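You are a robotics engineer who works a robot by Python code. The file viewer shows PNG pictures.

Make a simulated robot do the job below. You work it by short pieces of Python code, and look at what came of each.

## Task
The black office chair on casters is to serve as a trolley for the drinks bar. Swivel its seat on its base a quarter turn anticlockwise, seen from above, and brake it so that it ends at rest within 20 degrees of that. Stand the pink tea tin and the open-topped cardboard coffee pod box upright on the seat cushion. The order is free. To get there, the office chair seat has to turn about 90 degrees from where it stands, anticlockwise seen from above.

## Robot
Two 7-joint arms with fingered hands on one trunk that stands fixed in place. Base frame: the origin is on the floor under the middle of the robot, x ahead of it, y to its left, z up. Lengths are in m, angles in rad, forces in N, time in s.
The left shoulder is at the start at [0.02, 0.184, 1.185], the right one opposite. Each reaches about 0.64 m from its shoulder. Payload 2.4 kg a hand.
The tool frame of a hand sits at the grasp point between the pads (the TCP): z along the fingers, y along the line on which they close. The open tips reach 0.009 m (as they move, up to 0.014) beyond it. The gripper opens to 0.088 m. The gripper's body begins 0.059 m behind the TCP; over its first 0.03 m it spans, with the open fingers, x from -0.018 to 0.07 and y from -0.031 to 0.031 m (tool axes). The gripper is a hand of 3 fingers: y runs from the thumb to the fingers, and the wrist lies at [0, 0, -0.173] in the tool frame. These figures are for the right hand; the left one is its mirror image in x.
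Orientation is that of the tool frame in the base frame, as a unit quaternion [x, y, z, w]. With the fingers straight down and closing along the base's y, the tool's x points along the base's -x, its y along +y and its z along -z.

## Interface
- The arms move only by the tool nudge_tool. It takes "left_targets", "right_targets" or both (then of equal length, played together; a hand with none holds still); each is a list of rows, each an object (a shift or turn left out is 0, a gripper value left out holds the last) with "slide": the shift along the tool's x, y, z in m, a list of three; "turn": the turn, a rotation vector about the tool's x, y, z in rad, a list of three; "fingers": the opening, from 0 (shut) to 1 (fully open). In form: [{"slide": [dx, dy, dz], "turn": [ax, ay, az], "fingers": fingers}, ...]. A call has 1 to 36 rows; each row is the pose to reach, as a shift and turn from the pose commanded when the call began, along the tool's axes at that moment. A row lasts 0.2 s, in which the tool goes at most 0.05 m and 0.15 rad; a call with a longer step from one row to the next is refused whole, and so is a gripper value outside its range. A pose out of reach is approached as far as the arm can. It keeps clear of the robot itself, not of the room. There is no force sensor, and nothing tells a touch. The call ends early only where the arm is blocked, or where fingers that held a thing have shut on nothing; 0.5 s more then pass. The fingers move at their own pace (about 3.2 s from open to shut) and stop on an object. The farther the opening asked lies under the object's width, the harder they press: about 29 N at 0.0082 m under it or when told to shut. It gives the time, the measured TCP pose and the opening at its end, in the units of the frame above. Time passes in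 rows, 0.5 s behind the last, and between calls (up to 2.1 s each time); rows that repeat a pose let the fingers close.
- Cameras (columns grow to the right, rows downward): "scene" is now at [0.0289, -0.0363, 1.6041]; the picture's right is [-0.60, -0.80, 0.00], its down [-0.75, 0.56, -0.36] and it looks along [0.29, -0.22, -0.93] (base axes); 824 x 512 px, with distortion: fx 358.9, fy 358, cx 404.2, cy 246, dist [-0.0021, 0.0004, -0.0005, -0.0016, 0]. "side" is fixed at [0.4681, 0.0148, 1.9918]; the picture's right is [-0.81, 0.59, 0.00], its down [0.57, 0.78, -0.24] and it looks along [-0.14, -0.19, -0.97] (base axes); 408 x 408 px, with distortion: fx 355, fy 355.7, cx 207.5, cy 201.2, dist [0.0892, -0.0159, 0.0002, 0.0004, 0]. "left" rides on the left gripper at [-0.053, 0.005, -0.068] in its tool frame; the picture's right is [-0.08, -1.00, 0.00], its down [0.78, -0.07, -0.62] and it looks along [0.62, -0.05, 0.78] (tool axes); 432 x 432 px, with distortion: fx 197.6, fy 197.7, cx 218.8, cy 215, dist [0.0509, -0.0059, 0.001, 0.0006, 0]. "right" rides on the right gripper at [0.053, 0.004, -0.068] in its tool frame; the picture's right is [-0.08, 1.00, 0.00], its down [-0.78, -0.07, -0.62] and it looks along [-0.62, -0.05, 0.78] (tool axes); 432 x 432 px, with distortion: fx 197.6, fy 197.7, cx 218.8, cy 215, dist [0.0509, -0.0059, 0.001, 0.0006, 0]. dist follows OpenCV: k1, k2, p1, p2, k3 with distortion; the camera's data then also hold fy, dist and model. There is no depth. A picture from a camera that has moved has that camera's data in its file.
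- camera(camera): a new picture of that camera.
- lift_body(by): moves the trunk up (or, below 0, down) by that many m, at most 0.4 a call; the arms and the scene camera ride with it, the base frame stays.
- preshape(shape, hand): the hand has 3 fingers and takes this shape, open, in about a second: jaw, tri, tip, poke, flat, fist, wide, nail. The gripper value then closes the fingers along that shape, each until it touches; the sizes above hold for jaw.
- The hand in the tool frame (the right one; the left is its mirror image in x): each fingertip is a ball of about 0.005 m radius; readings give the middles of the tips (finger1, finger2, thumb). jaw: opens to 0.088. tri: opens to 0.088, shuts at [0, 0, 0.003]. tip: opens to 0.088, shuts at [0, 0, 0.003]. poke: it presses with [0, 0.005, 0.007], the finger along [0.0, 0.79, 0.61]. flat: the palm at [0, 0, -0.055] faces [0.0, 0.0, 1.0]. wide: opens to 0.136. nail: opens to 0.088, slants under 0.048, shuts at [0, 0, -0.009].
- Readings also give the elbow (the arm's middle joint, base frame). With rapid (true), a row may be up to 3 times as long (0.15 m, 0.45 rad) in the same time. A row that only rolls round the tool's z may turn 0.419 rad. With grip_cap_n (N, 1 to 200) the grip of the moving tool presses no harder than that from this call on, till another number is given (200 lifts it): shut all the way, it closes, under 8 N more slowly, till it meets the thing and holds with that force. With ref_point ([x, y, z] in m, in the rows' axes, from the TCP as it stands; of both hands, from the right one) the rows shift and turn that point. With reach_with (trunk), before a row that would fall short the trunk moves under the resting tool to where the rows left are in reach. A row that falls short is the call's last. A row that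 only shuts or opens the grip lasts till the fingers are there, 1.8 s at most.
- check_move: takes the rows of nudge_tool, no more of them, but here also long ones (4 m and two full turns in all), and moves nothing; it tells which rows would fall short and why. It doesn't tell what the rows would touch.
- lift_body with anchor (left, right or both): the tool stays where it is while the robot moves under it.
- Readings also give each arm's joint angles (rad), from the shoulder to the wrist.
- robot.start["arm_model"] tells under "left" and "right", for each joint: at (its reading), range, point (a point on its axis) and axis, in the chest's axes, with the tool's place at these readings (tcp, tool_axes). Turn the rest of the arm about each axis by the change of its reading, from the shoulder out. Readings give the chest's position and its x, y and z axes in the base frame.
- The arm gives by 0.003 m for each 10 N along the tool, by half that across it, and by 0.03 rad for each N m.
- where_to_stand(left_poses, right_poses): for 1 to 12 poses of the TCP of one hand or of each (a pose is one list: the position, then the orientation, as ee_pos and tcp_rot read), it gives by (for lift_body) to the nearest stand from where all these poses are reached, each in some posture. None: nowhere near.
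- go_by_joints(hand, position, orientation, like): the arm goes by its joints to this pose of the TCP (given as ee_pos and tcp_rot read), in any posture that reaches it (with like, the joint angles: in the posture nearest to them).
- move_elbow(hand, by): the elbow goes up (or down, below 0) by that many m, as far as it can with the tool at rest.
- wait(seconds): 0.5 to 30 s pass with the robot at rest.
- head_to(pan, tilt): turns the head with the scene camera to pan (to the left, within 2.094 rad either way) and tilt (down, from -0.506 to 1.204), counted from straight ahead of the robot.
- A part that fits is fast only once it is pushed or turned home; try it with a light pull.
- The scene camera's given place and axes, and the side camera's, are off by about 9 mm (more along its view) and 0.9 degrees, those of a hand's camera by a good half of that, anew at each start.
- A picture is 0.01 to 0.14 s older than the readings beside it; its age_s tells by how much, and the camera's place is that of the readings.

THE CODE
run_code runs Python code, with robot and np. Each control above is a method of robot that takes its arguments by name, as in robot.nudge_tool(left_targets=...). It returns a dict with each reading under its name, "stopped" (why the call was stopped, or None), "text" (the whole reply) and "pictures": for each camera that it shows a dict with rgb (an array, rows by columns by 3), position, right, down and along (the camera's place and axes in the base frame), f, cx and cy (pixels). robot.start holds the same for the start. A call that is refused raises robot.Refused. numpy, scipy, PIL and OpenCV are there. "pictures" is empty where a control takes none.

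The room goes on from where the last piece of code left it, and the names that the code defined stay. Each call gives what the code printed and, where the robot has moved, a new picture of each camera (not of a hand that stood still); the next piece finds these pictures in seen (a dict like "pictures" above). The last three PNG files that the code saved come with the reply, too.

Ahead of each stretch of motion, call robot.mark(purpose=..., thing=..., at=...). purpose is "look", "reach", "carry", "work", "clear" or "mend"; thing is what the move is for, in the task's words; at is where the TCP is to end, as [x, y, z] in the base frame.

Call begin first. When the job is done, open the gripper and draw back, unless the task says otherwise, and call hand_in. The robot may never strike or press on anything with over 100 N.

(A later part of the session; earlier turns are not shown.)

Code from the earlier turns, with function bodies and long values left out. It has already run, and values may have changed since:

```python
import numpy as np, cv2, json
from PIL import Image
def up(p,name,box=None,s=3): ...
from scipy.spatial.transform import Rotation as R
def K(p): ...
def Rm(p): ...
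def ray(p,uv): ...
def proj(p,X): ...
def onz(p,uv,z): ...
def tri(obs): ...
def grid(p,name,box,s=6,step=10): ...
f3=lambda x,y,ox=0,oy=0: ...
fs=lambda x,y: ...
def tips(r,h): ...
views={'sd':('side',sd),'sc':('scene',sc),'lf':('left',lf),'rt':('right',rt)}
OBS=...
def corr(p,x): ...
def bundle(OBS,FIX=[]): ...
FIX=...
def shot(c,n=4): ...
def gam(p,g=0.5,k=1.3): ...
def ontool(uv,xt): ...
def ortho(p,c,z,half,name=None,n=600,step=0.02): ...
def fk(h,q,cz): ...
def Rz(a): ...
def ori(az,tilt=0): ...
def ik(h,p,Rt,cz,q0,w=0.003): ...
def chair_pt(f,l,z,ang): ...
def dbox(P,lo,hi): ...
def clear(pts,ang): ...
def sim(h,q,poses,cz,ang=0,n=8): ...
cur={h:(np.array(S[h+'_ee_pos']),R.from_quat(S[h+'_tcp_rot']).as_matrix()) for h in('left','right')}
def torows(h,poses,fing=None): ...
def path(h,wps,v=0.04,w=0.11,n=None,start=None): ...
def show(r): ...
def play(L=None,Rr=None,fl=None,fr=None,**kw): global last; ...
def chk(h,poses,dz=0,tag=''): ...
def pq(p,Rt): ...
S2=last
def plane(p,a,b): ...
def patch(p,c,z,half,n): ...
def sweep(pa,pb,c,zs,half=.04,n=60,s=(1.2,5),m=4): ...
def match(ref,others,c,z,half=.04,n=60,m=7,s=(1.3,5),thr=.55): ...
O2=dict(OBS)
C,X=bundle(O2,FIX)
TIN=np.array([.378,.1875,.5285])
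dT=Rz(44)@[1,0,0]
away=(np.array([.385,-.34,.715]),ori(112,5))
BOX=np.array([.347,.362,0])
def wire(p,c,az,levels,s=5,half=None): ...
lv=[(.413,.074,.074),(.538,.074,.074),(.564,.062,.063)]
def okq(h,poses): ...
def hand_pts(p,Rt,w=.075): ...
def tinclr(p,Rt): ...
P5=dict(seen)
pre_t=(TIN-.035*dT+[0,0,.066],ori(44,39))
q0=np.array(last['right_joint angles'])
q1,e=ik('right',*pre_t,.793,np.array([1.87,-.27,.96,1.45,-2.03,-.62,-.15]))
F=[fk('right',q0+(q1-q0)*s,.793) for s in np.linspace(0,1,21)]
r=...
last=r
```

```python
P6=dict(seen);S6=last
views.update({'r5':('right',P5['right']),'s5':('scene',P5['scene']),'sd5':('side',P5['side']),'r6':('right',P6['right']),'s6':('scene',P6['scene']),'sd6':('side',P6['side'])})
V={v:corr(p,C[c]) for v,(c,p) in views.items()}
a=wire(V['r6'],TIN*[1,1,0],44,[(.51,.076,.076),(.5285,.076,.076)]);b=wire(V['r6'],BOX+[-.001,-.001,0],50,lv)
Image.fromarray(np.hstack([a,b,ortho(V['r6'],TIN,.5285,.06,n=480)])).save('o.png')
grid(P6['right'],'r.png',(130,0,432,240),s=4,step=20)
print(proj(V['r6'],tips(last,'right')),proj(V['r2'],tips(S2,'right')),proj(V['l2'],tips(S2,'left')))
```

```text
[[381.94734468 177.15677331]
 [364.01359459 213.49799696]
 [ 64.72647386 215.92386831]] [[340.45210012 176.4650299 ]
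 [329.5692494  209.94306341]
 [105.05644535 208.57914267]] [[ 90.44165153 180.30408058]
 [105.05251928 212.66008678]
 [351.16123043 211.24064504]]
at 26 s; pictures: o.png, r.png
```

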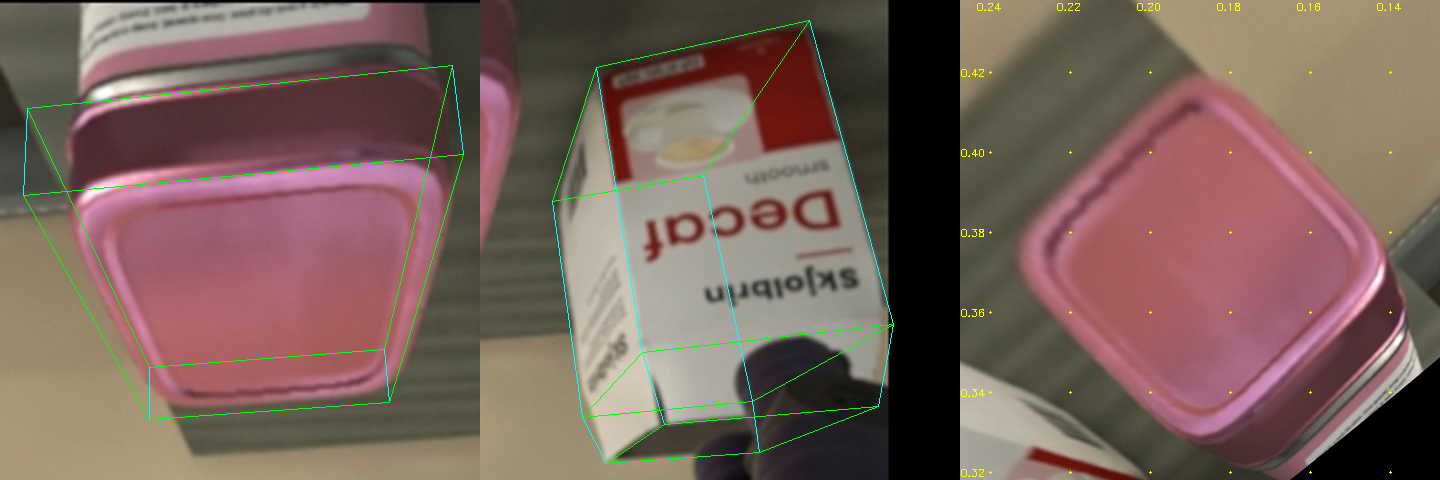

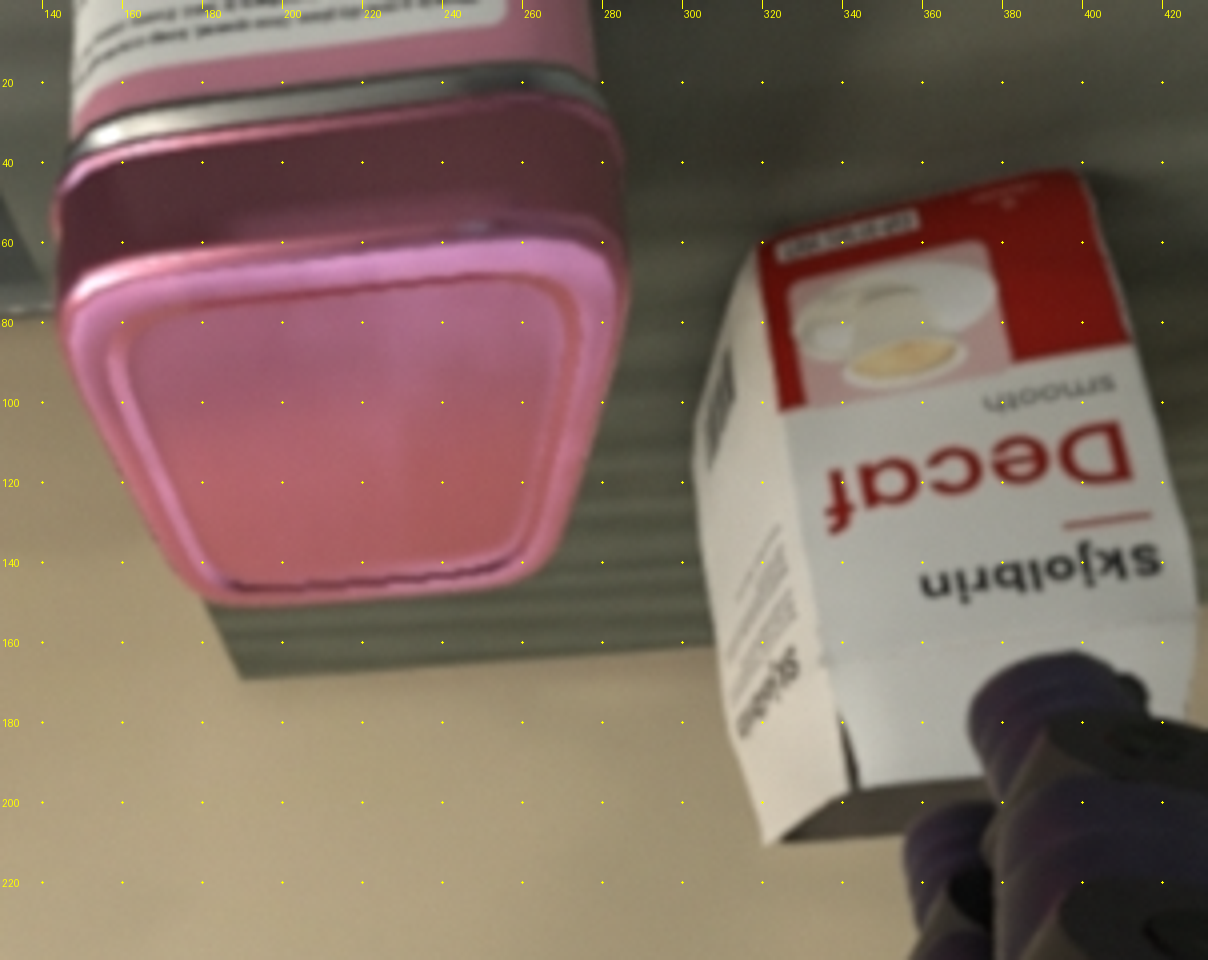

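```python
def ontool2(v,Sx,h,uv,xt):
    Rl=R.from_quat(Sx[h+'_tcp_rot']).as_matrix(); pl=np.array(Sx[h+'_ee_pos'])
    o,d=ray(V[v],uv); o=Rl.T@(o-pl); d=Rl.T@d; return (o+d*(xt-o[0])/d[0]).round(4)
for n,uvs in [('open jaw',[(72,259),(84,213),(102,207)]),('grip .052',[(58,264),(117,210)]),('wide .103',[(52,269),(47,227),(66,215)])]:
    print(n,[ontool2('r2',S2,'right',uv,xt)[1:].tolist() for uv,xt in zip(uvs,(.008,.007,0))])
O2['tabB']['r6']=(189.8,169.3);O2['bxb1']['r6']=(319,59.5);O2['bx4']['r6']=(320.5,210.5)
O2['bxb2']={'r6':(399.5,41.5),'s2':(181,391.5),'sc':(253.7,390)}
O2['tin']['r6']=tuple(proj(V['r6'],[.373,.186,.5285])[0])
SC=np.array([.555,-.277,0])
seat=lambda f,l,z=0:SC+Rz(134)@[f,l,z]
for f in (0,.07,.14):
    for l in (-.15,-.075,0,.075,.15):
        o=match('s4',['r4','r5','sd4'],seat(f,l),.465)
        if o and len(o)>=3: O2['U%.2f,%.2f'%(f,l)]=o
C,X=bundle(O2,FIX)
V={v:corr(p,C[c]) for v,(c,p) in views.items()}
```

```text
open jaw [[-0.0388, -0.0316], [-0.0487, -0.0089], [-0.0519, 0.0047]]
grip .052 [[-0.0417, -0.033], [-0.0369, -0.0082]]
wide .103 [[-0.0422, -0.0346], [-0.0574, -0.0159], [-0.065, 0.0001]]
side [ 0.0008  0.0001  0.0064  0.0065 -0.0093  0.0061]
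scene [-0.0095  0.0055 -0.0161 -0.0023  0.0002  0.0022]
left [-0.0054 -0.0012  0.0101 -0.001  -0.0079 -0.0042]
right [ 0.001   0.0043  0.0056 -0.0024 -0.0015  0.0135]
tabA [0.3322 0.0205 0.412 ] [[0.1, -0.1], [0.6, -0.2], [0.5, -0.1], [0.6, 1.3], [0.4, 1.2], [0.1, -0.5], [0.4, -0.8], [0.2, -0.1]]
tabB [0.654  0.3444 0.4112] [[-0.2, -0.2], [0.0, -0.4], [0.1, 0.4], [-0.4, 0.1], [0.1, 0.1], [0.4, -0.2], [-0.2, -0.1], [0.1, 0.2], [-0.1, 0.3]]
tin [0.3784 0.1886 0.5265] [[0.2, 0.4], [0.3, -0.1], [-0.3, 1.3], [0.5, 0.6], [-0.3, -0.1], [-0.2, -0.5], [0.5, 0.1], [-0.2, 0.1]]
bx1 [0.3534 0.3199 0.5635] [[0.1, 0.3], [0.9, 0.4], [0.6, -0.2], [0.1, 0.1], [0.5, -0.2], [0.1, -0.4], [-0.1, 0.4]]
bx2 [0.3035 0.3596 0.5644] [[-0.6, 0.2], [-0.1, -0.2], [-0.5, 0.5], [-0.0, -0.9], [-0.1, -0.2], [0.3, 0.4]]
bx3 [0.3415 0.4077 0.5601] [[-0.3, -0.3], [-0.2, -0.4], [-0.1, -1.3], [-0.6, -0.0], [0.4, 1.3]]
bx4 [0.3932 0.3667 0.5624] [[-0.0, -0.1], [-0.2, -0.1], [-1.1, 0.2], [-0.7, -0.1], [-0.2, 0.0], [0.7, 0.8], [0.0, 0.0]]
bxb1 [0.3523 0.3109 0.4163] [[0.1, -0.3], [0.4, 0.6], [0.6, 0.1], [0.0, -1.1], [-0.0, 0.7], [-0.5, 1.0], [-0.4, 0.2]]
nFO [0.4375 0.0221 0.6628] [[-0.0, -0.0], [-0.1, 0.5], [0.5, -0.2], [0.2, 0.0]]
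nFI [ 0.4737 -0.012   0.6626] [[0.3, 0.2], [0.4, -0.1], [0.2, -0.4], [0.3, -0.5]]
nRO [ 0.2829 -0.1367  0.6701] [[0.4, -0.0], [-0.8, 0.5], [0.4, 0.7], [-0.5, 0.5]]
nRI [ 0.3174 -0.1707  0.6631] [[0.6, -0.1], [0.7, 0.4], [0.2, -0.2], [0.4, 0.8]]
fFO [ 0.8629 -0.407   0.6757] [[-0.6, -0.3], [0.2, -0.2], [1.6, -0.8]]
fFI [ 0.8305 -0.3734  0.6671] [[0.4, 0.6], [0.5, 0.0], [-0.2, 0.7]]
fRO [ 0.7186 -0.5709  0.6448] [[0.1, 0.1], [-0.2, 0.1]]
fRI [ 0.6808 -0.5348  0.6549] [[0.2, 0.2], [-0.4, 0.2]]
shN [ 0.2246 -0.3469  0.9545] [[-0.1, -0.5], [-0.4, 0.7], [-0.0, 0.5]]
shF [ 0.5044 -0.6233  0.9504] [[-0.0, -0.0], [0.0, -0.0]]
seatFF [ 0.8785 -0.2863  0.4418] [[-0.3, 0.1], [0.4, -0.1], [0.7, -0.2]]
seatNF [0.5602 0.0268 0.4525] [[-0.5, -0.5], [0.4, 1.0], [0.6, 1.6]]
seatNR [ 0.2696 -0.2746  0.4272] [[-0.4, 0.0], [-0.4, 0.7], [0.7, 0.2]]
seatFR [ 0.5884 -0.5795  0.4451] [[0.3, 0.8], [0.6, -0.3]]
estop [0.0618 0.1041 0.273 ] [[0.1, 0.2], [0.0, -0.1], [0.2, -0.1], [0.3, -0.0]]
T-0.08,0.07 [ 0.4664 -0.2817  0.4687] [[-0.2, -0.3], [-0.1, -0.1], [-0.2, -0.5]]
T0.00,-0.15 [ 0.6818 -0.3796  0.4605] [[-0.3, 0.1], [-0.5, -0.0], [0.1, -0.0], [-0.1, 0.3]]
T0.00,0.00 [ 0.5726 -0.2735  0.4643] [[-0.3, 0.1], [-0.3, 0.1], [-0.1, -0.5]]
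T0.00,0.07 [ 0.5219 -0.2244  0.4694] [[-0.3, -0.3], [-0.6, -0.0], [0.1, -0.1], [0.0, 0.1], [0.3, -0.4]]
T0.00,0.15 [ 0.4637 -0.1678  0.4739] [[-0.4, -0.3], [-0.5, -0.0], [0.2, -0.2], [-0.1, -0.3], [0.3, -0.3]]
T0.08,-0.15 [ 0.7368 -0.3227  0.4617] [[-0.1, 0.1], [-0.5, -0.1], [0.1, 0.0], [-0.2, 0.2]]
T0.08,-0.07 [ 0.6807 -0.2669  0.46  ] [[-0.1, 0.1], [-0.2, -0.1], [0.0, 0.1]]
T0.08,0.00 [ 0.629  -0.2175  0.4651] [[-0.1, -0.2], [-0.5, 0.1], [0.1, -0.0], [0.4, -0.1]]
T0.08,0.07 [ 0.5787 -0.1683  0.4661] [[-0.2, -0.1], [-0.5, 0.0], [0.6, -0.5], [-0.2, 0.3], [-0.0, -0.0]]
T0.08,0.15 [ 0.5184 -0.1119  0.4763] [[-0.2, -0.4], [-0.3, -0.3], [0.3, 0.0]]
T0.15,-0.15 [ 0.7859 -0.273   0.4625] [[-0.1, -0.0], [-0.3, 0.0], [0.1, -0.0], [-0.1, 0.2]]
T0.15,-0.07 [ 0.7249 -0.2152  0.4684] [[-0.2, 0.1], [-0.2, -0.1], [0.0, 0.0]]
T0.15,0.00 [ 0.6803 -0.1686  0.4607] [[-0.0, -0.2], [-0.4, -0.0], [0.7, -0.4], [-0.2, 0.3], [-0.0, -0.0]]
T0.15,0.07 [ 0.6266 -0.1185  0.4682] [[-0.1, -0.2], [-0.4, -0.0], [0.2, -0.0], [0.2, -0.1]]
T0.15,0.15 [ 0.5694 -0.063   0.4701] [[-0.1, -0.3], [-0.2, -0.2], [0.2, -0.0]]
bxb2 [0.2968 0.3595 0.4133] [[0.1, -0.3], [-0.7, -0.3], [-0.4, -0.6]]
U0.00,0.00 [ 0.5563 -0.2761  0.4655] [[-0.0, -0.1], [0.1, 0.0], [-0.2, 0.1]]
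U0.07,-0.15 [ 0.6187 -0.1218  0.4615] [[-0.1, -0.1], [0.1, -0.0], [-0.0, -0.0]]
U0.07,-0.07 [ 0.5637 -0.1744  0.4624] [[0.0, -0.1], [0.1, 0.0], [-0.1, 0.1]]
U0.07,0.00 [ 0.5104 -0.227   0.4603] [[0.0, 0.0], [0.0, 0.0], [-0.2, 0.0]]
U0.07,0.07 [ 0.4536 -0.2781  0.4654] [[0.0, -0.1], [0.1, -0.1], [-0.1, 0.2], [-0.1, -0.0]]
U0.07,0.15 [ 0.3984 -0.3296  0.4667] [[0.2, 0.1], [-0.1, 0.0], [-0.1, -0.0]]
U0.14,-0.07 [ 0.515  -0.1238  0.4617] [[-0.0, -0.1], [0.1, -0.0], [-0.0, 0.0]]
U0.14,0.00 [ 0.4615 -0.1766  0.4599] [[0.0, 0.0], [0.1, 0.0], [-0.1, 0.0], [-0.1, -0.0]]
U0.14,0.07 [ 0.4047 -0.2279  0.4654] [[0.1, -0.1], [0.2, 0.0], [-0.3, 0.1], [-0.1, 0.0]]
at 26 s; pictures: none, as the robot has not moved
```

```python
TIN=np.array([.3778,.1885,.526]);TT=34
GT=TIN-.003*dT+[0,0,-.021]
Rp=path('right',[(GT,ori(44,TT))],v=.025)
t=okq('right',Rp);print(len(Rp),t)
if t.startswith('every'):
    robot.mark(purpose='reach',thing='pink tea tin',at=GT.tolist())
    r=play(Rr=Rp,fr=.76)
    if not r['stopped'] and np.linalg.norm(np.array(r['right_ee_pos'])-GT)<.005:
        r=play(Rr=[Rp[-1]],fr=.45,grip_cap_n=20);print(r['right_fingertips'])
```

```text
7 every row is in reach
t 27.2 stopped None chest [0.0002, 0.0004, 0.792]
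left [0.3251, 0.3613, 0.6534] cmd [0.325 0.36  0.653] rot err [-0.001  0.003 -0.007] open 0.0879 q [2.267, 1.262, 0.494, 2.386, 0.41, 1.625, 0.511] elb [0.1015, 0.409, 0.827]
right [0.3749, 0.1859, 0.5034] cmd [0.3756 0.1864 0.505 ] rot err [ 0.001 -0.     0.002] open 0.1046 q [1.365, -0.41, 1.08, 0.855, -1.909, -0.661, -0.756] elb [0.2236, -0.0655, 0.7381]
t 28.7 stopped None chest [0.0001, 0.0004, 0.792]
left [0.325, 0.3612, 0.6535] cmd [0.325 0.36  0.653] rot err [-0.001  0.003 -0.007] open 0.0879 q [2.267, 1.262, 0.494, 2.386, 0.41, 1.625, 0.511] elb [0.1015, 0.409, 0.827]
right [0.3753, 0.187, 0.5046] cmd [0.3756 0.1864 0.505 ] rot err [ 0.002 -0.002  0.   ] open 0.0778 q [1.368, -0.408, 1.079, 0.86, -1.911, -0.661, -0.749] elb [0.2227, -0.0688, 0.7393]
[[0.0081, 0.041, 0.0047], [-0.0086, 0.0421, 0.0043], [0.0002, -0.0493, 0.0005]]
at 29 s; pictures: scene, right, side
```

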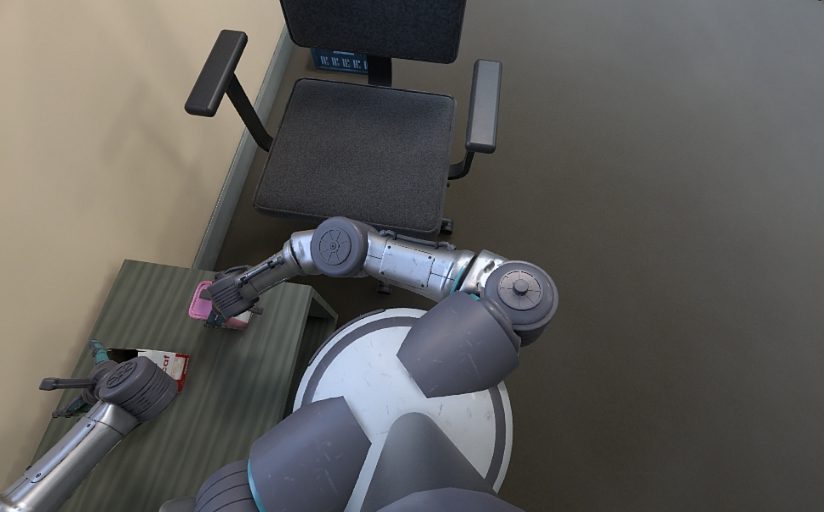

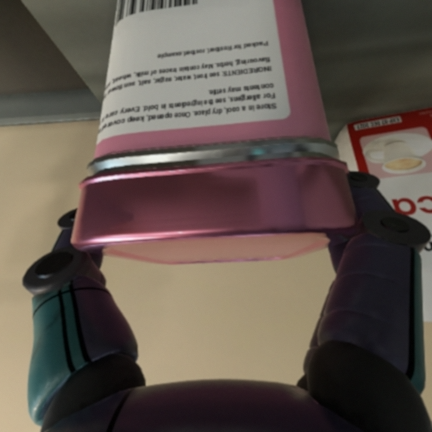

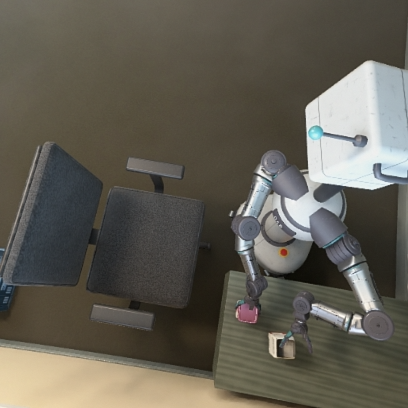

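```python
P7=dict(seen);S7=last
PT=np.array([.465,-.295,GT[2]+.052])
robot.mark(purpose='carry',thing='pink tea tin',at=PT.tolist())
r=play(Rr=[(GT+[0,0,z],ori(44,TT)) for z in (.004,.012,.022,.03)]);print(r['right_fingertips'])
```

```text
t 30.0 stopped None chest [0.0003, 0.0005, 0.792]
left [0.3252, 0.3614, 0.6533] cmd [0.325 0.36  0.653] rot err [-0.001  0.003 -0.007] open 0.0879 q [2.267, 1.262, 0.494, 2.386, 0.41, 1.625, 0.511] elb [0.1015, 0.409, 0.827]
right [0.3768, 0.1864, 0.535] cmd [0.3756 0.1864 0.535 ] rot err [ 0.002 -0.001 -0.002] open 0.0785 q [1.473, -0.379, 1.11, 0.965, -1.873, -0.709, -0.717] elb [0.2315, -0.0733, 0.7602]
[[0.0081, 0.0421, 0.0037], [-0.0086, 0.0421, 0.0043], [0.0002, -0.0493, 0.0005]]
at 30 s; pictures: scene, right, side
```

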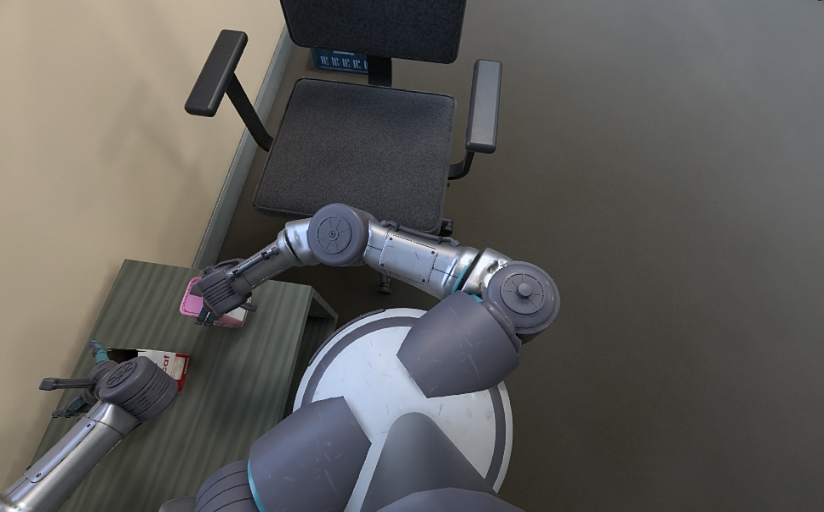

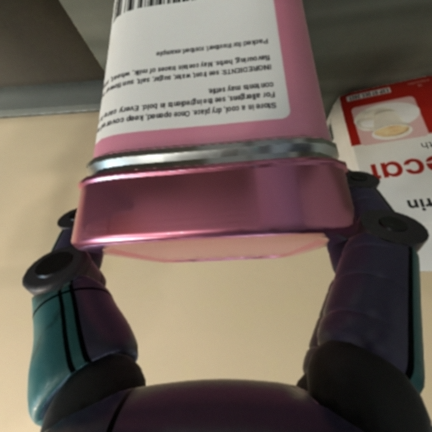

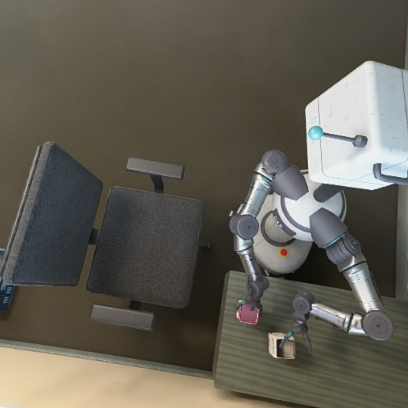

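```python
P8=dict(seen)
AX=SC.copy()
for az in(-10,-25,-46):
    PT=np.array([.49,-.298,GT[2]+.052])
    wp=[((.385,.14,.585),ori(40,TT)),((.43,-.05,.61),ori((44+az)/2,TT)),(PT+[-.005,.02,.04],ori(az+3,TT)),(PT+[0,0,.012],ori(az,TT))]
    print(az,okq('right',path('right',wp,v=.03)+[(PT,ori(az,TT))]))
    sim('right',np.array(last['right_joint angles']),wp+[(PT,ori(az,TT))],.792,89)
```

```text
-10 every row is in reach
[0.385 0.14  0.585] q [ 1.67 -0.16  1.16  1.31 -1.89 -0.79 -0.56] err 0.0000 elb [ 0.252 -0.122  0.805] clr [0.523 0.289]
[ 0.43 -0.05  0.61] q [ 1.84  0.42  1.06  1.74 -2.   -0.86 -0.3 ] err 0.0000 elb [ 0.243 -0.26   0.84 ] clr [0.43  0.212]
[ 0.485 -0.278  0.597] q [ 1.82  0.82  0.95  1.43 -1.84 -0.74 -0.63] err 0.0000 elb [ 0.197 -0.344  0.821] clr [0.324 0.13 ]
[ 0.49  -0.298  0.569] q [ 1.73  0.8   0.94  1.32 -1.85 -0.67 -0.62] err 0.0000 elb [ 0.202 -0.341  0.806] clr [0.309 0.109]
[ 0.49  -0.298  0.557] q [ 1.7   0.79  0.94  1.3  -1.87 -0.64 -0.6 ] err 0.0000 elb [ 0.204 -0.338  0.8  ] clr [0.309 0.103]
-25 every row is in reach
[0.385 0.14  0.585] q [ 1.67 -0.16  1.16  1.31 -1.89 -0.79 -0.56] err 0.0000 elb [ 0.252 -0.122  0.805] clr [0.523 0.289]
[ 0.43 -0.05  0.61] q [ 1.83  0.37  1.07  1.73 -2.02 -0.95 -0.15] err 0.0000 elb [ 0.246 -0.25   0.84 ] clr [0.435 0.217]
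[ 0.485 -0.278  0.597] q [ 1.81  0.74  0.96  1.42 -1.93 -0.89 -0.29] err 0.0000 elb [ 0.209 -0.33   0.823] clr [0.337 0.144]
[ 0.49  -0.298  0.569] q [ 1.72  0.72  0.94  1.3  -1.95 -0.82 -0.27] err 0.0000 elb [ 0.213 -0.327  0.806] clr [0.321 0.123]
[ 0.49  -0.298  0.557] q [ 1.69  0.71  0.94  1.28 -1.96 -0.8  -0.25] err 0.0000 elb [ 0.215 -0.324  0.8  ] clr [0.321 0.118]
-46 every row is in reach
[0.385 0.14  0.585] q [ 1.67 -0.16  1.16  1.31 -1.89 -0.79 -0.56] err 0.0000 elb [ 0.252 -0.122  0.805] clr [0.523 0.289]
[ 0.43 -0.05  0.61] q [ 1.83  0.31  1.08  1.7  -2.02 -1.06  0.03] err 0.0000 elb [ 0.25  -0.235  0.841] clr [0.443 0.226]
[ 0.485 -0.278  0.597] q [ 1.77  0.61  0.98  1.29 -1.91 -1.1   0.04] err 0.0000 elb [ 0.227 -0.303  0.82 ] clr [0.345 0.161]
[ 0.49  -0.298  0.569] q [ 1.68  0.59  0.97  1.16 -1.91 -1.04  0.03] err 0.0000 elb [ 0.231 -0.298  0.801] clr [0.327 0.143]
[ 0.49  -0.298  0.557] q [ 1.65  0.57  0.96  1.14 -1.92 -1.02  0.04] err 0.0000 elb [ 0.233 -0.296  0.794] clr [0.327 0.138]
at 30 s; pictures: scene, side
```

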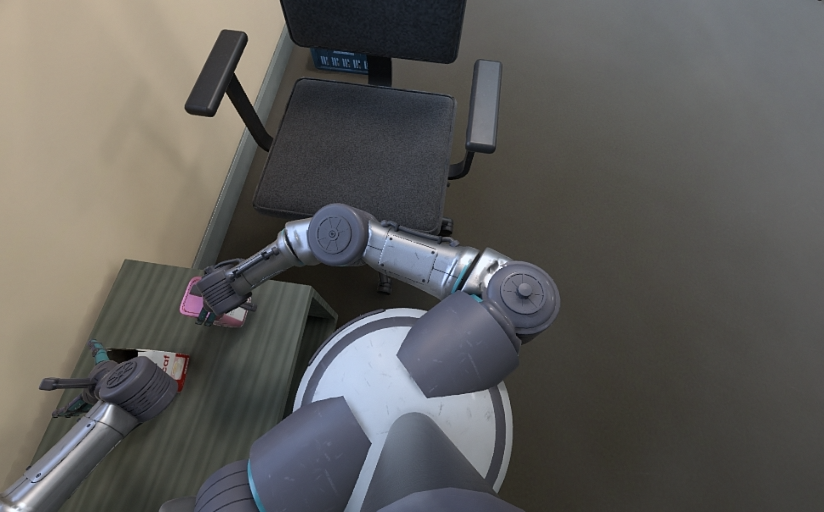

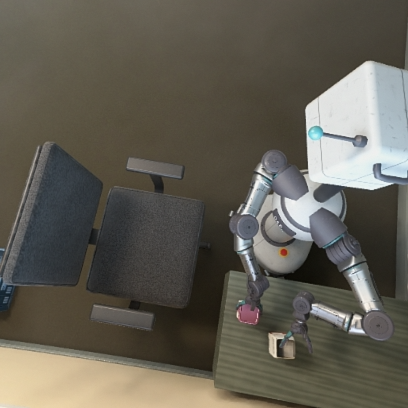

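```python
Rp=path('right',wp[:-1]+[(PT+[0,0,.006],ori(-46,TT))],v=.03)
print(len(Rp));robot.mark(purpose='carry',thing='pink tea tin',at=PT.tolist())
r=play(Rr=Rp);print(r['right_fingertips'])
```

```text
22
t 34.6 stopped None chest [0.0004, 0.0008, 0.7925]
left [0.3251, 0.3612, 0.6535] cmd [0.325 0.36  0.653] rot err [-0.001  0.003 -0.007] open 0.0879 q [2.271, 1.264, 0.494, 2.388, 0.412, 1.625, 0.51] elb [0.0992, 0.4093, 0.8299]
right [0.4902, -0.2985, 0.5621] cmd [ 0.49  -0.298  0.563] rot err [ 0.002 -0.003 -0.002] open 0.0782 q [1.669, 0.583, 0.965, 1.157, -1.923, -1.028, 0.044] elb [0.2329, -0.2992, 0.797]
[[0.0078, 0.04, 0.0042], [-0.0082, 0.0411, 0.0039], [0.0001, -0.0516, -0.0001]]
at 35 s; pictures: scene, right, side
```

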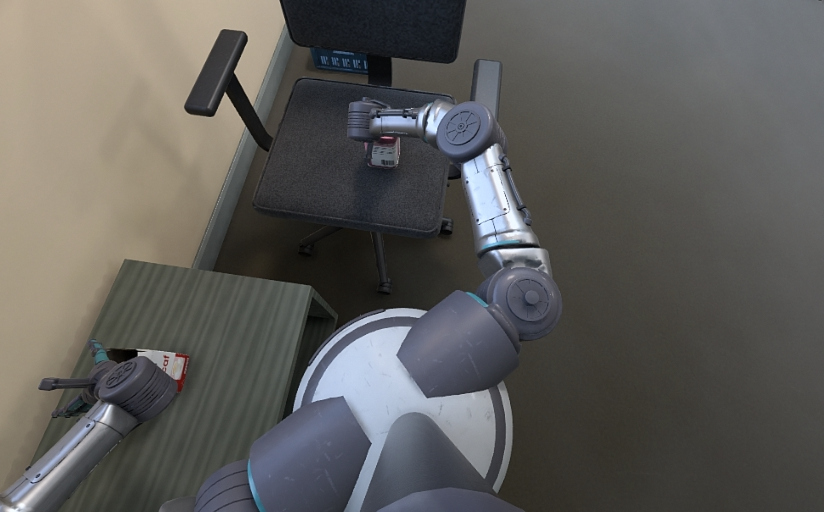

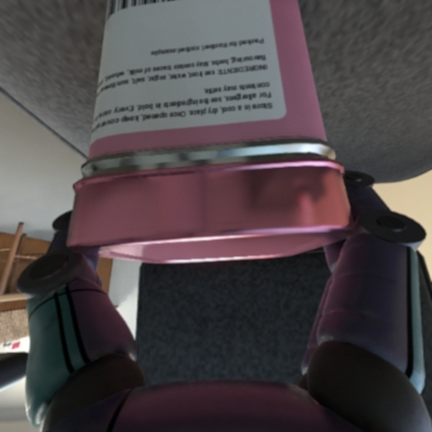

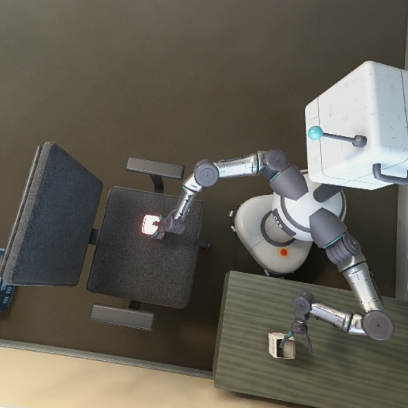

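```python
P9=dict(seen);V['r9']=corr(P9['right'],C['right'])
for uv in [(40,50),(60,20),(380,60),(370,20),(385,110)]:
    c=onz(V['r9'],uv,.464);print(c.round(3),[sweep(V['r9'],V[k],c,np.arange(.45,.48,.0005).tolist(),half=.03,n=50) for k in('s6','sd6')])
r=play(Rr=[(PT+[0,0,z],ori(-46,TT)) for z in (.003,.001,-.001)]);print(r['right_fingertips'])
```

```text
[ 0.424 -0.366  0.464] [((0.1, 0.455), (0.461, 0.18, -4, 1)), ((-0.02, 0.45), (0.45, 0.159, 4, -4))]
[ 0.431 -0.342  0.464] [((0.09, 0.4795), (0.4675, 0.183, 4, -2)), ((-0.0, 0.45), (0.462, 0.223, 4, -3))]
[ 0.583 -0.245  0.464] [((0.13, 0.4565), (0.4555, 0.224, -4, -2)), ((0.11, 0.455), (0.45, 0.212, 2, 4))]
[ 0.554 -0.243  0.464] [((-0.06, 0.4795), (0.4795, 0.148, 3, -4)), ((0.02, 0.467), (0.476, 0.114, -4, 4))]
[ 0.636 -0.253  0.464] [((0.19, 0.4705), (0.4755, 0.231, 4, 1)), ((0.17, 0.4695), (0.472, 0.19, 4, 0))]
t 35.5 stopped None chest [-0.0003, 0.0016, 0.7909]
left [0.3233, 0.3609, 0.6548] cmd [0.325 0.36  0.653] rot err [-0.004  0.002 -0.006] open 0.0879 q [2.271, 1.264, 0.494, 2.388, 0.412, 1.625, 0.51] elb [0.0992, 0.4093, 0.8299]
right [0.4894, -0.2969, 0.561] cmd [ 0.49  -0.298  0.556] rot err [ 0.002 -0.008 -0.001] open 0.0769 q [1.662, 0.578, 0.962, 1.155, -1.929, -1.019, 0.054] elb [0.2326, -0.2991, 0.7976]
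[[0.0081, 0.0398, 0.0051], [-0.0081, 0.0404, 0.005], [-0.0001, -0.0514, 0.0004]]
at 35 s; pictures: scene, side
```

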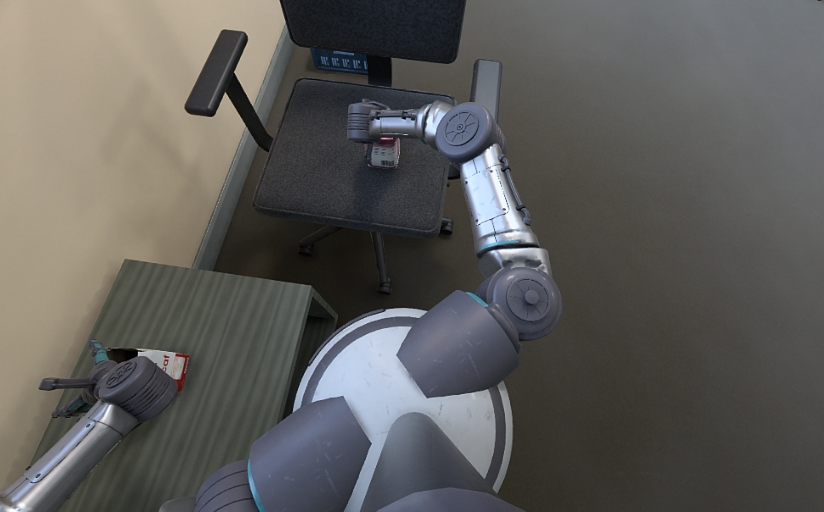

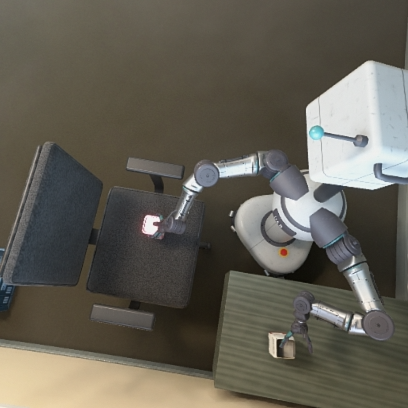

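```python
p0=(PT+[0,0,.0045],ori(-46,TT))
rest=(np.array([.385,-.31,.76]),ori(-25,TT))
Rp=[p0]*5+path('right',[(p0[0]-.055*p0[1][:,2],p0[1]),rest],start=p0,v=.035)
t=okq('right',Rp);print(t)
if t.startswith('every'):
    robot.mark(purpose='clear',thing='pink tea tin',at=rest[0].tolist())
    r=play(Rr=Rp,fr=.8)
```

```text
every row is in reach
t 38.7 stopped None chest [0.0003, -0.0001, 0.7925]
left [0.3244, 0.3629, 0.6547] cmd [0.325 0.36  0.653] rot err [-0.001  0.003 -0.007] open 0.0879 q [2.267, 1.262, 0.494, 2.386, 0.41, 1.625, 0.513] elb [0.1004, 0.4098, 0.8301]
right [0.3858, -0.3098, 0.7588] cmd [ 0.385 -0.31   0.76 ] rot err [0.002 0.001 0.003] open 0.1087 q [2.375, 1.133, 1.038, 1.902, -1.74, -1.417, -0.422] elb [0.1132, -0.3914, 0.8713]
at 39 s; pictures: scene, right, side
```

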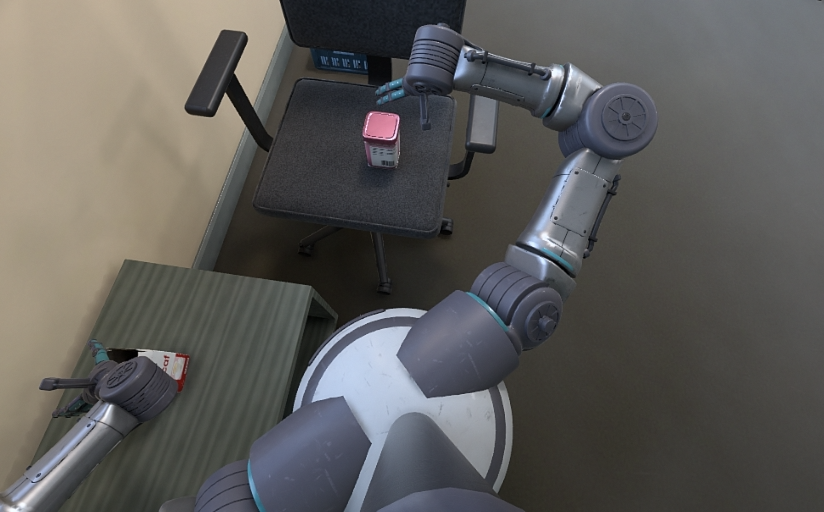

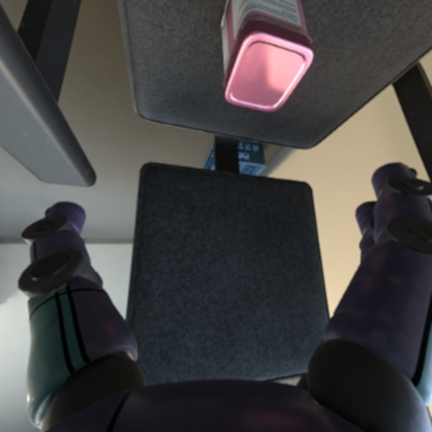

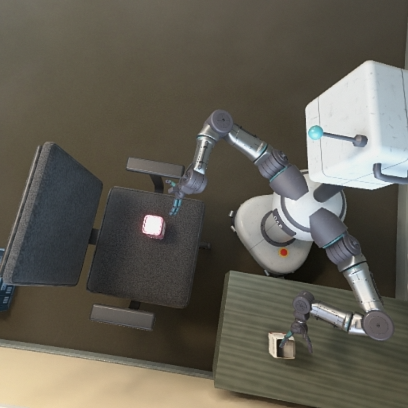

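```python
BOX=np.array([.3485,.363,0]);dB=Rz(49.5)@[1,0,0];TB=65
GB=BOX-.015*dB+[0,0,.520]
PB=np.array([.497,-.146,GB[2]+.057])
Lp=path('left',[(GB-.024*dB+[0,0,.035],ori(49.5,TB)),(GB,ori(49.5,TB))],v=.03)
carry=[(GB+[0,0,.03],ori(49.5,TB)),((.40,.25,.605),ori(25,TB)),((.47,.02,.63),ori(-15,TB)),(PB+[-.003,.015,.04],ori(-38,TB)),(PB,ori(-40,TB))]
t=okq('left',Lp+carry);print(t)
if t.startswith('every'):
    robot.mark(purpose='reach',thing='coffee pod box',at=GB.tolist())
    r=robot.preshape(shape='wide',hand='left');last=r
    r=play(L=Lp,fl=.77);print(r['left_fingertips'])
```

```text
every row is in reach
t 41.7 stopped None chest [0.0004, -0.0002, 0.7925]
left [0.3367, 0.3525, 0.5195] cmd [0.3388 0.3516 0.52  ] rot err [-0.001  0.004 -0.005] open 0.1049 q [1.599, 0.852, 0.545, 1.979, 0.244, 1.585, 1.058] elb [0.1893, 0.3539, 0.775]
right [0.3862, -0.3097, 0.7587] cmd [ 0.385 -0.31   0.76 ] rot err [0.001 0.001 0.   ] open 0.1087 q [2.375, 1.131, 1.038, 1.901, -1.74, -1.415, -0.419] elb [0.1132, -0.3914, 0.8713]
[[-0.0086, 0.0575, -0.0016], [0.0082, 0.0587, -0.0012], [0.0013, -0.0591, -0.0023]]
at 42 s; pictures: scene, left, side
```

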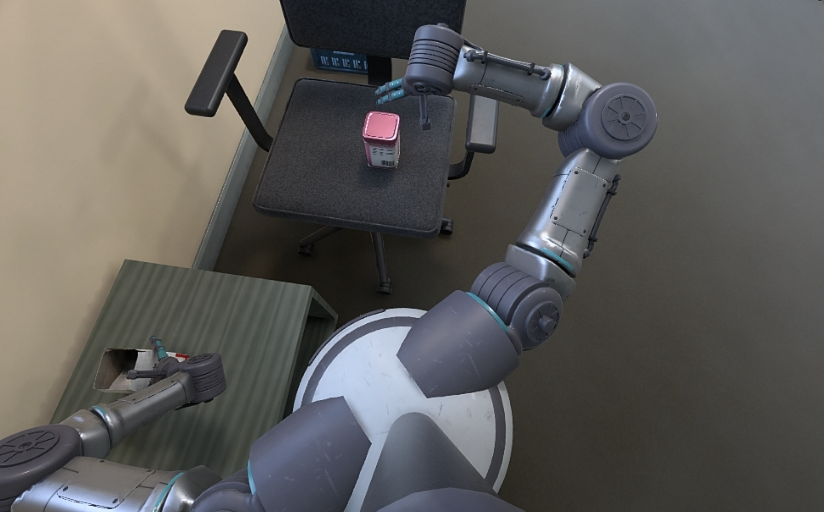

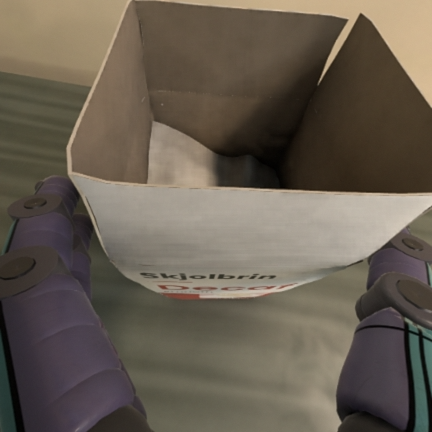

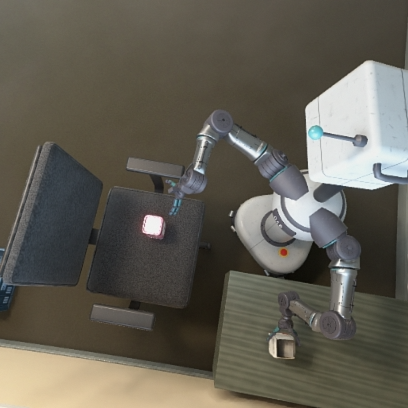

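```python
P10=dict(seen);S10=last;V['l10']=corr(P10['left'],C['left'])
Rl=R.from_quat(last['left_tcp_rot']).as_matrix(); pl=np.array(last['left_ee_pos'])
for n,uv in [('bx2',(70,173)),('bx3',(131,0)),('bx4',(361,13))]:
    Q=tri([(V['l10'],uv),(V['l2'],OBS[n]['l2']),(V['sc'],OBS[n]['sc'])]);print(n,Q,((Q[0]-pl)@Rz(49.5)).round(4))
for uv in [(110,262),(365,258)]: print(((onz(V['l10'],uv,.538)-pl)@Rz(49.5)).round(4))
Image.fromarray(wire(V['l10'],BOX,49.5,lv)).resize((900,900)).save('o.png')
```

```text
bx2 (array([0.3035, 0.3599, 0.5628]), [[-0.4, -1.0], [-0.3, -0.2], [0.1, -0.1]]) [-0.0159  0.0301  0.0433]
bx3 (array([0.3403, 0.4071, 0.5616]), [[3.4, -0.6], [-1.3, 0.5], [-0.0, -0.1]]) [0.0439 0.0327 0.0421]
bx4 (array([0.3926, 0.3668, 0.5629]), [[2.6, 0.9], [-0.5, 0.1], [-0.2, 0.1]]) [ 0.0472 -0.0332  0.0434]
[-0.0234  0.0322  0.0185]
[-0.0195 -0.033   0.0185]
at 42 s; pictures: o.png
```

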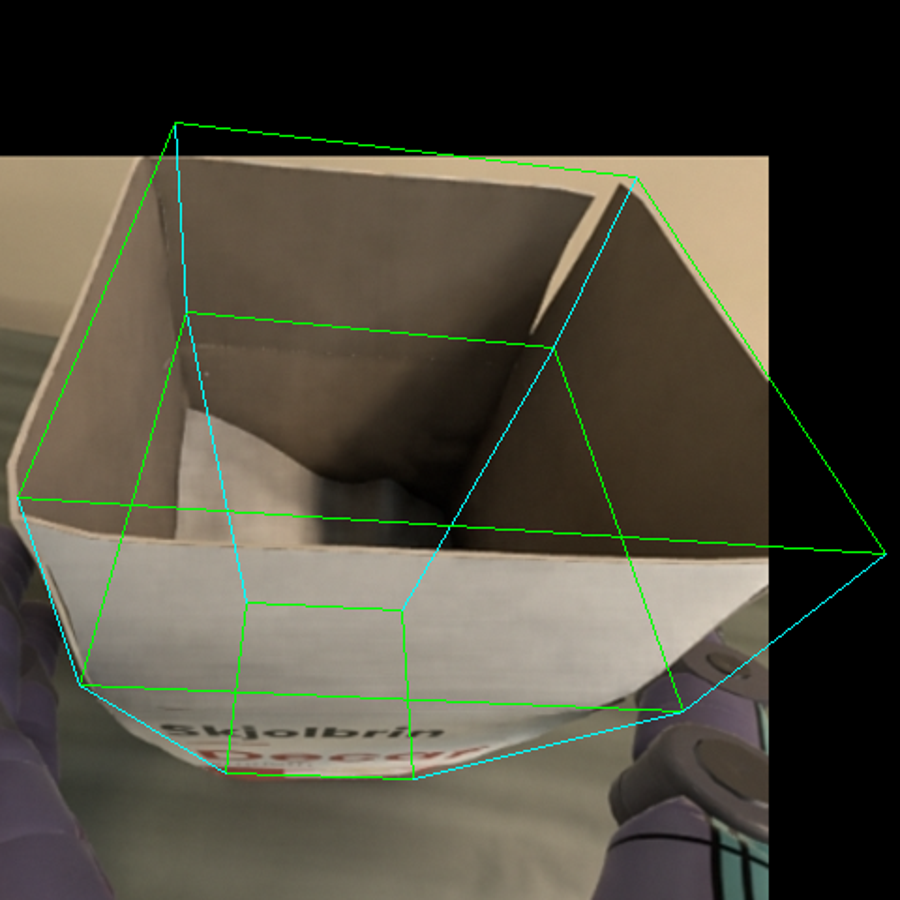

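```python
r=play(L=[cur['left']],fl=.42,grip_cap_n=12);print(r['left_fingertips'])
p=robot.camera(camera='left')['pictures']['left'];P11={'left':p};S11=r;up(p,'l.png',s=2)
```

```text
t 43.2 stopped None chest [0.0003, -0.0001, 0.7925]
left [0.3366, 0.3524, 0.5197] cmd [0.3388 0.3516 0.52  ] rot err [-0.001  0.004 -0.005] open 0.0777 q [1.6, 0.852, 0.545, 1.979, 0.246, 1.587, 1.056] elb [0.1893, 0.3539, 0.775]
right [0.3862, -0.3097, 0.7587] cmd [ 0.385 -0.31   0.76 ] rot err [0.001 0.001 0.   ] open 0.1087 q [2.375, 1.131, 1.038, 1.901, -1.74, -1.415, -0.419] elb [0.1132, -0.3914, 0.8713]
[[-0.0077, 0.0407, 0.0031], [0.0077, 0.0398, 0.0047], [0.0005, -0.0486, 0.0018]]
at 43 s; pictures: scene, left, side, l.png
```

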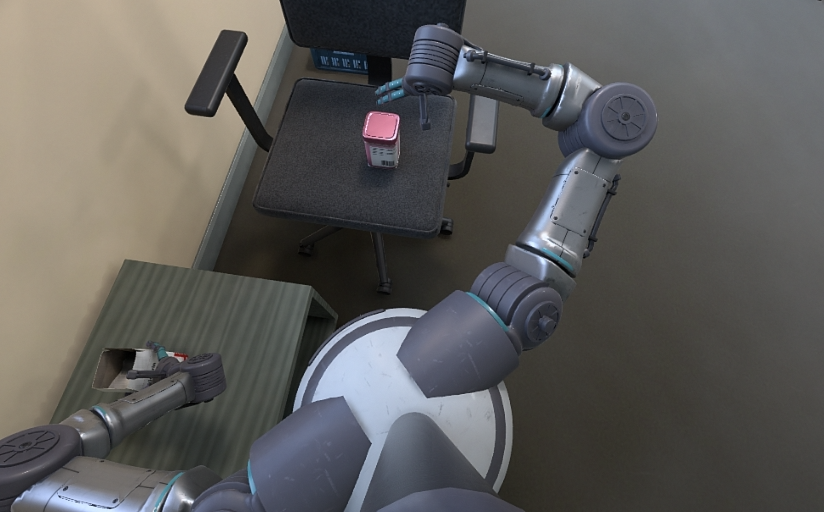

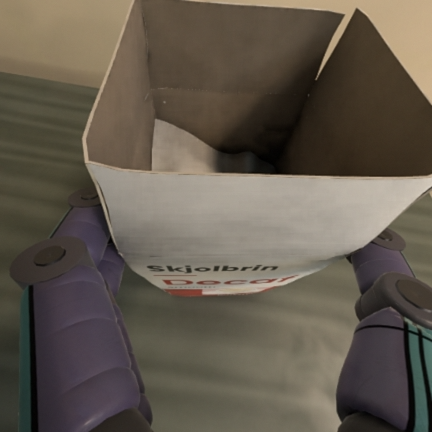

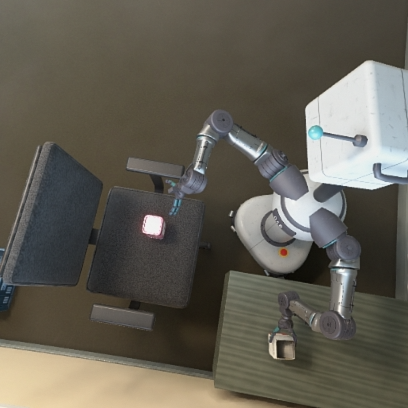

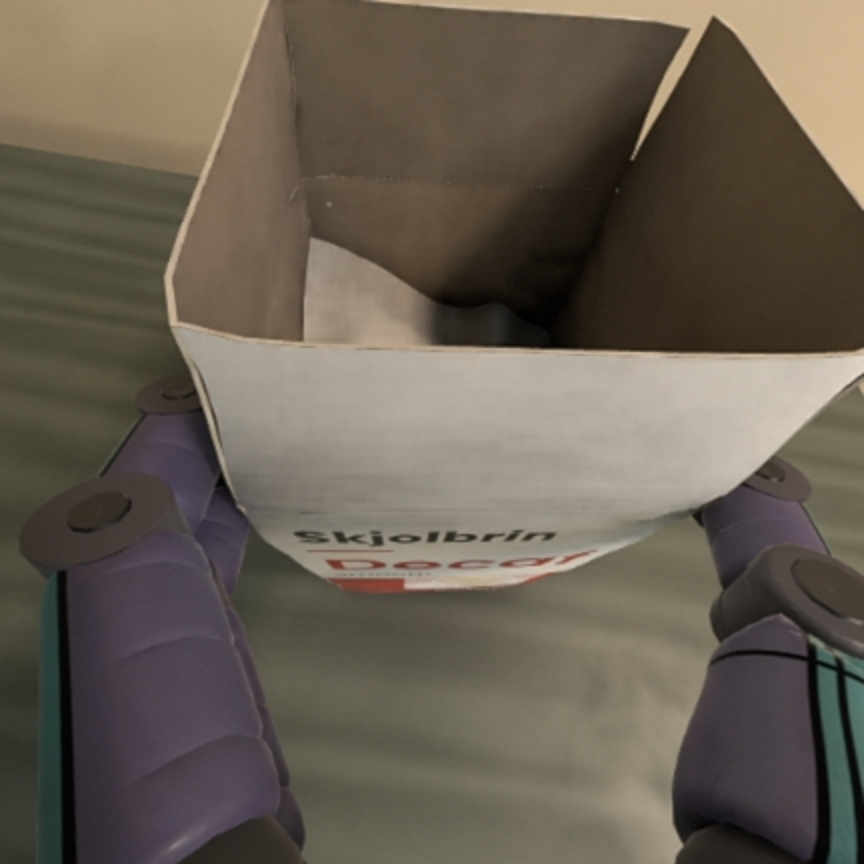

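```python
robot.mark(purpose='carry',thing='coffee pod box',at=PB.tolist())
r=play(L=[(GB+[0,0,z],ori(49.5,TB)) for z in (.004,.012,.02,.025)]);print(r['left_fingertips'])
```

```text
t 44.5 stopped None chest [0.0005, -0.0001, 0.7925]
left [0.3386, 0.3512, 0.5471] cmd [0.3388 0.3516 0.545 ] rot err [0.004 0.001 0.002] open 0.0786 q [1.702, 0.895, 0.536, 2.065, 0.274, 1.618, 1.0] elb [0.1803, 0.3634, 0.7922]
right [0.3863, -0.3096, 0.7587] cmd [ 0.385 -0.31   0.76 ] rot err [0.001 0.001 0.   ] open 0.1087 q [2.375, 1.131, 1.038, 1.901, -1.74, -1.415, -0.419] elb [0.1132, -0.3914, 0.8713]
[[-0.0077, 0.0407, 0.0031], [0.0077, 0.0398, 0.0047], [-0.0003, -0.0512, 0.002]]
at 44 s; pictures: scene, left, side
```

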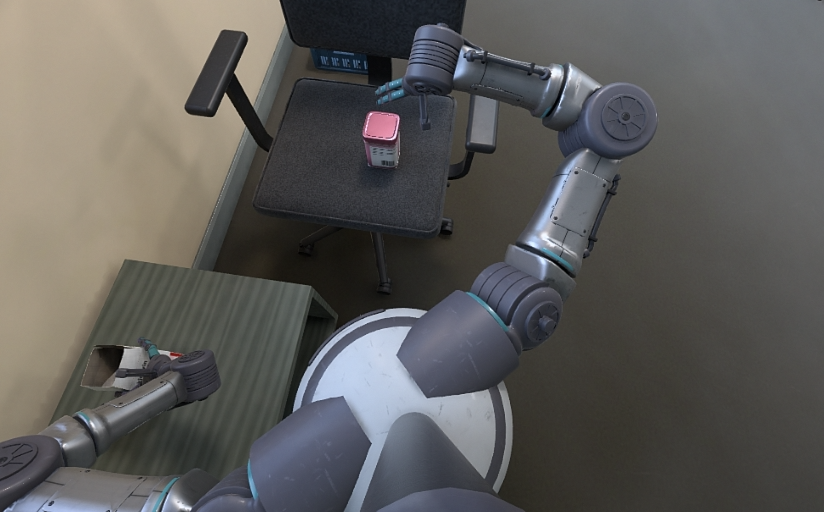

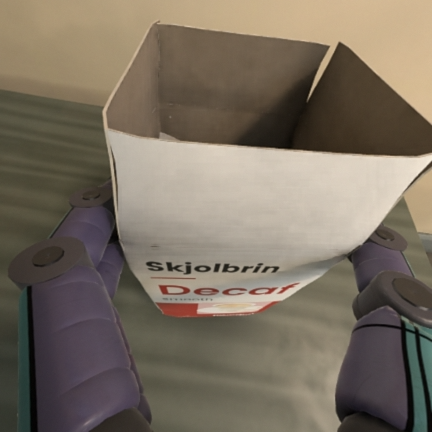

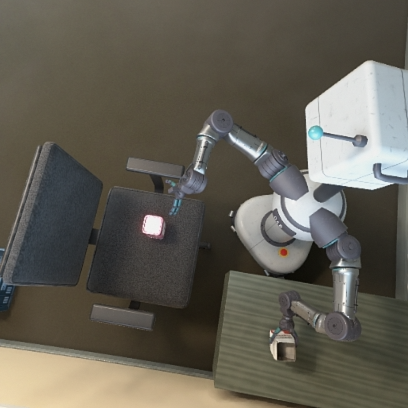

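```python
P12=dict(seen);S12=last
V['l11']=corr(P11['left'],C['left']);V['l12']=corr(P12['left'],C['left']);V['s12']=corr(P12['scene'],C['scene']);V['sd12']=corr(P12['side'],C['side'])
grid(P10['left'],'a.png',(40,0,432,340),s=3,step=20)
grid(P12['left'],'b.png',(0,0,432,340),s=3,step=20)
grid(gam(P12['scene'],.8,1.2),'c.png',(70,320,230,420),s=8,step=10)
```

```text
at 44 s; pictures: a.png, b.png, c.png
```

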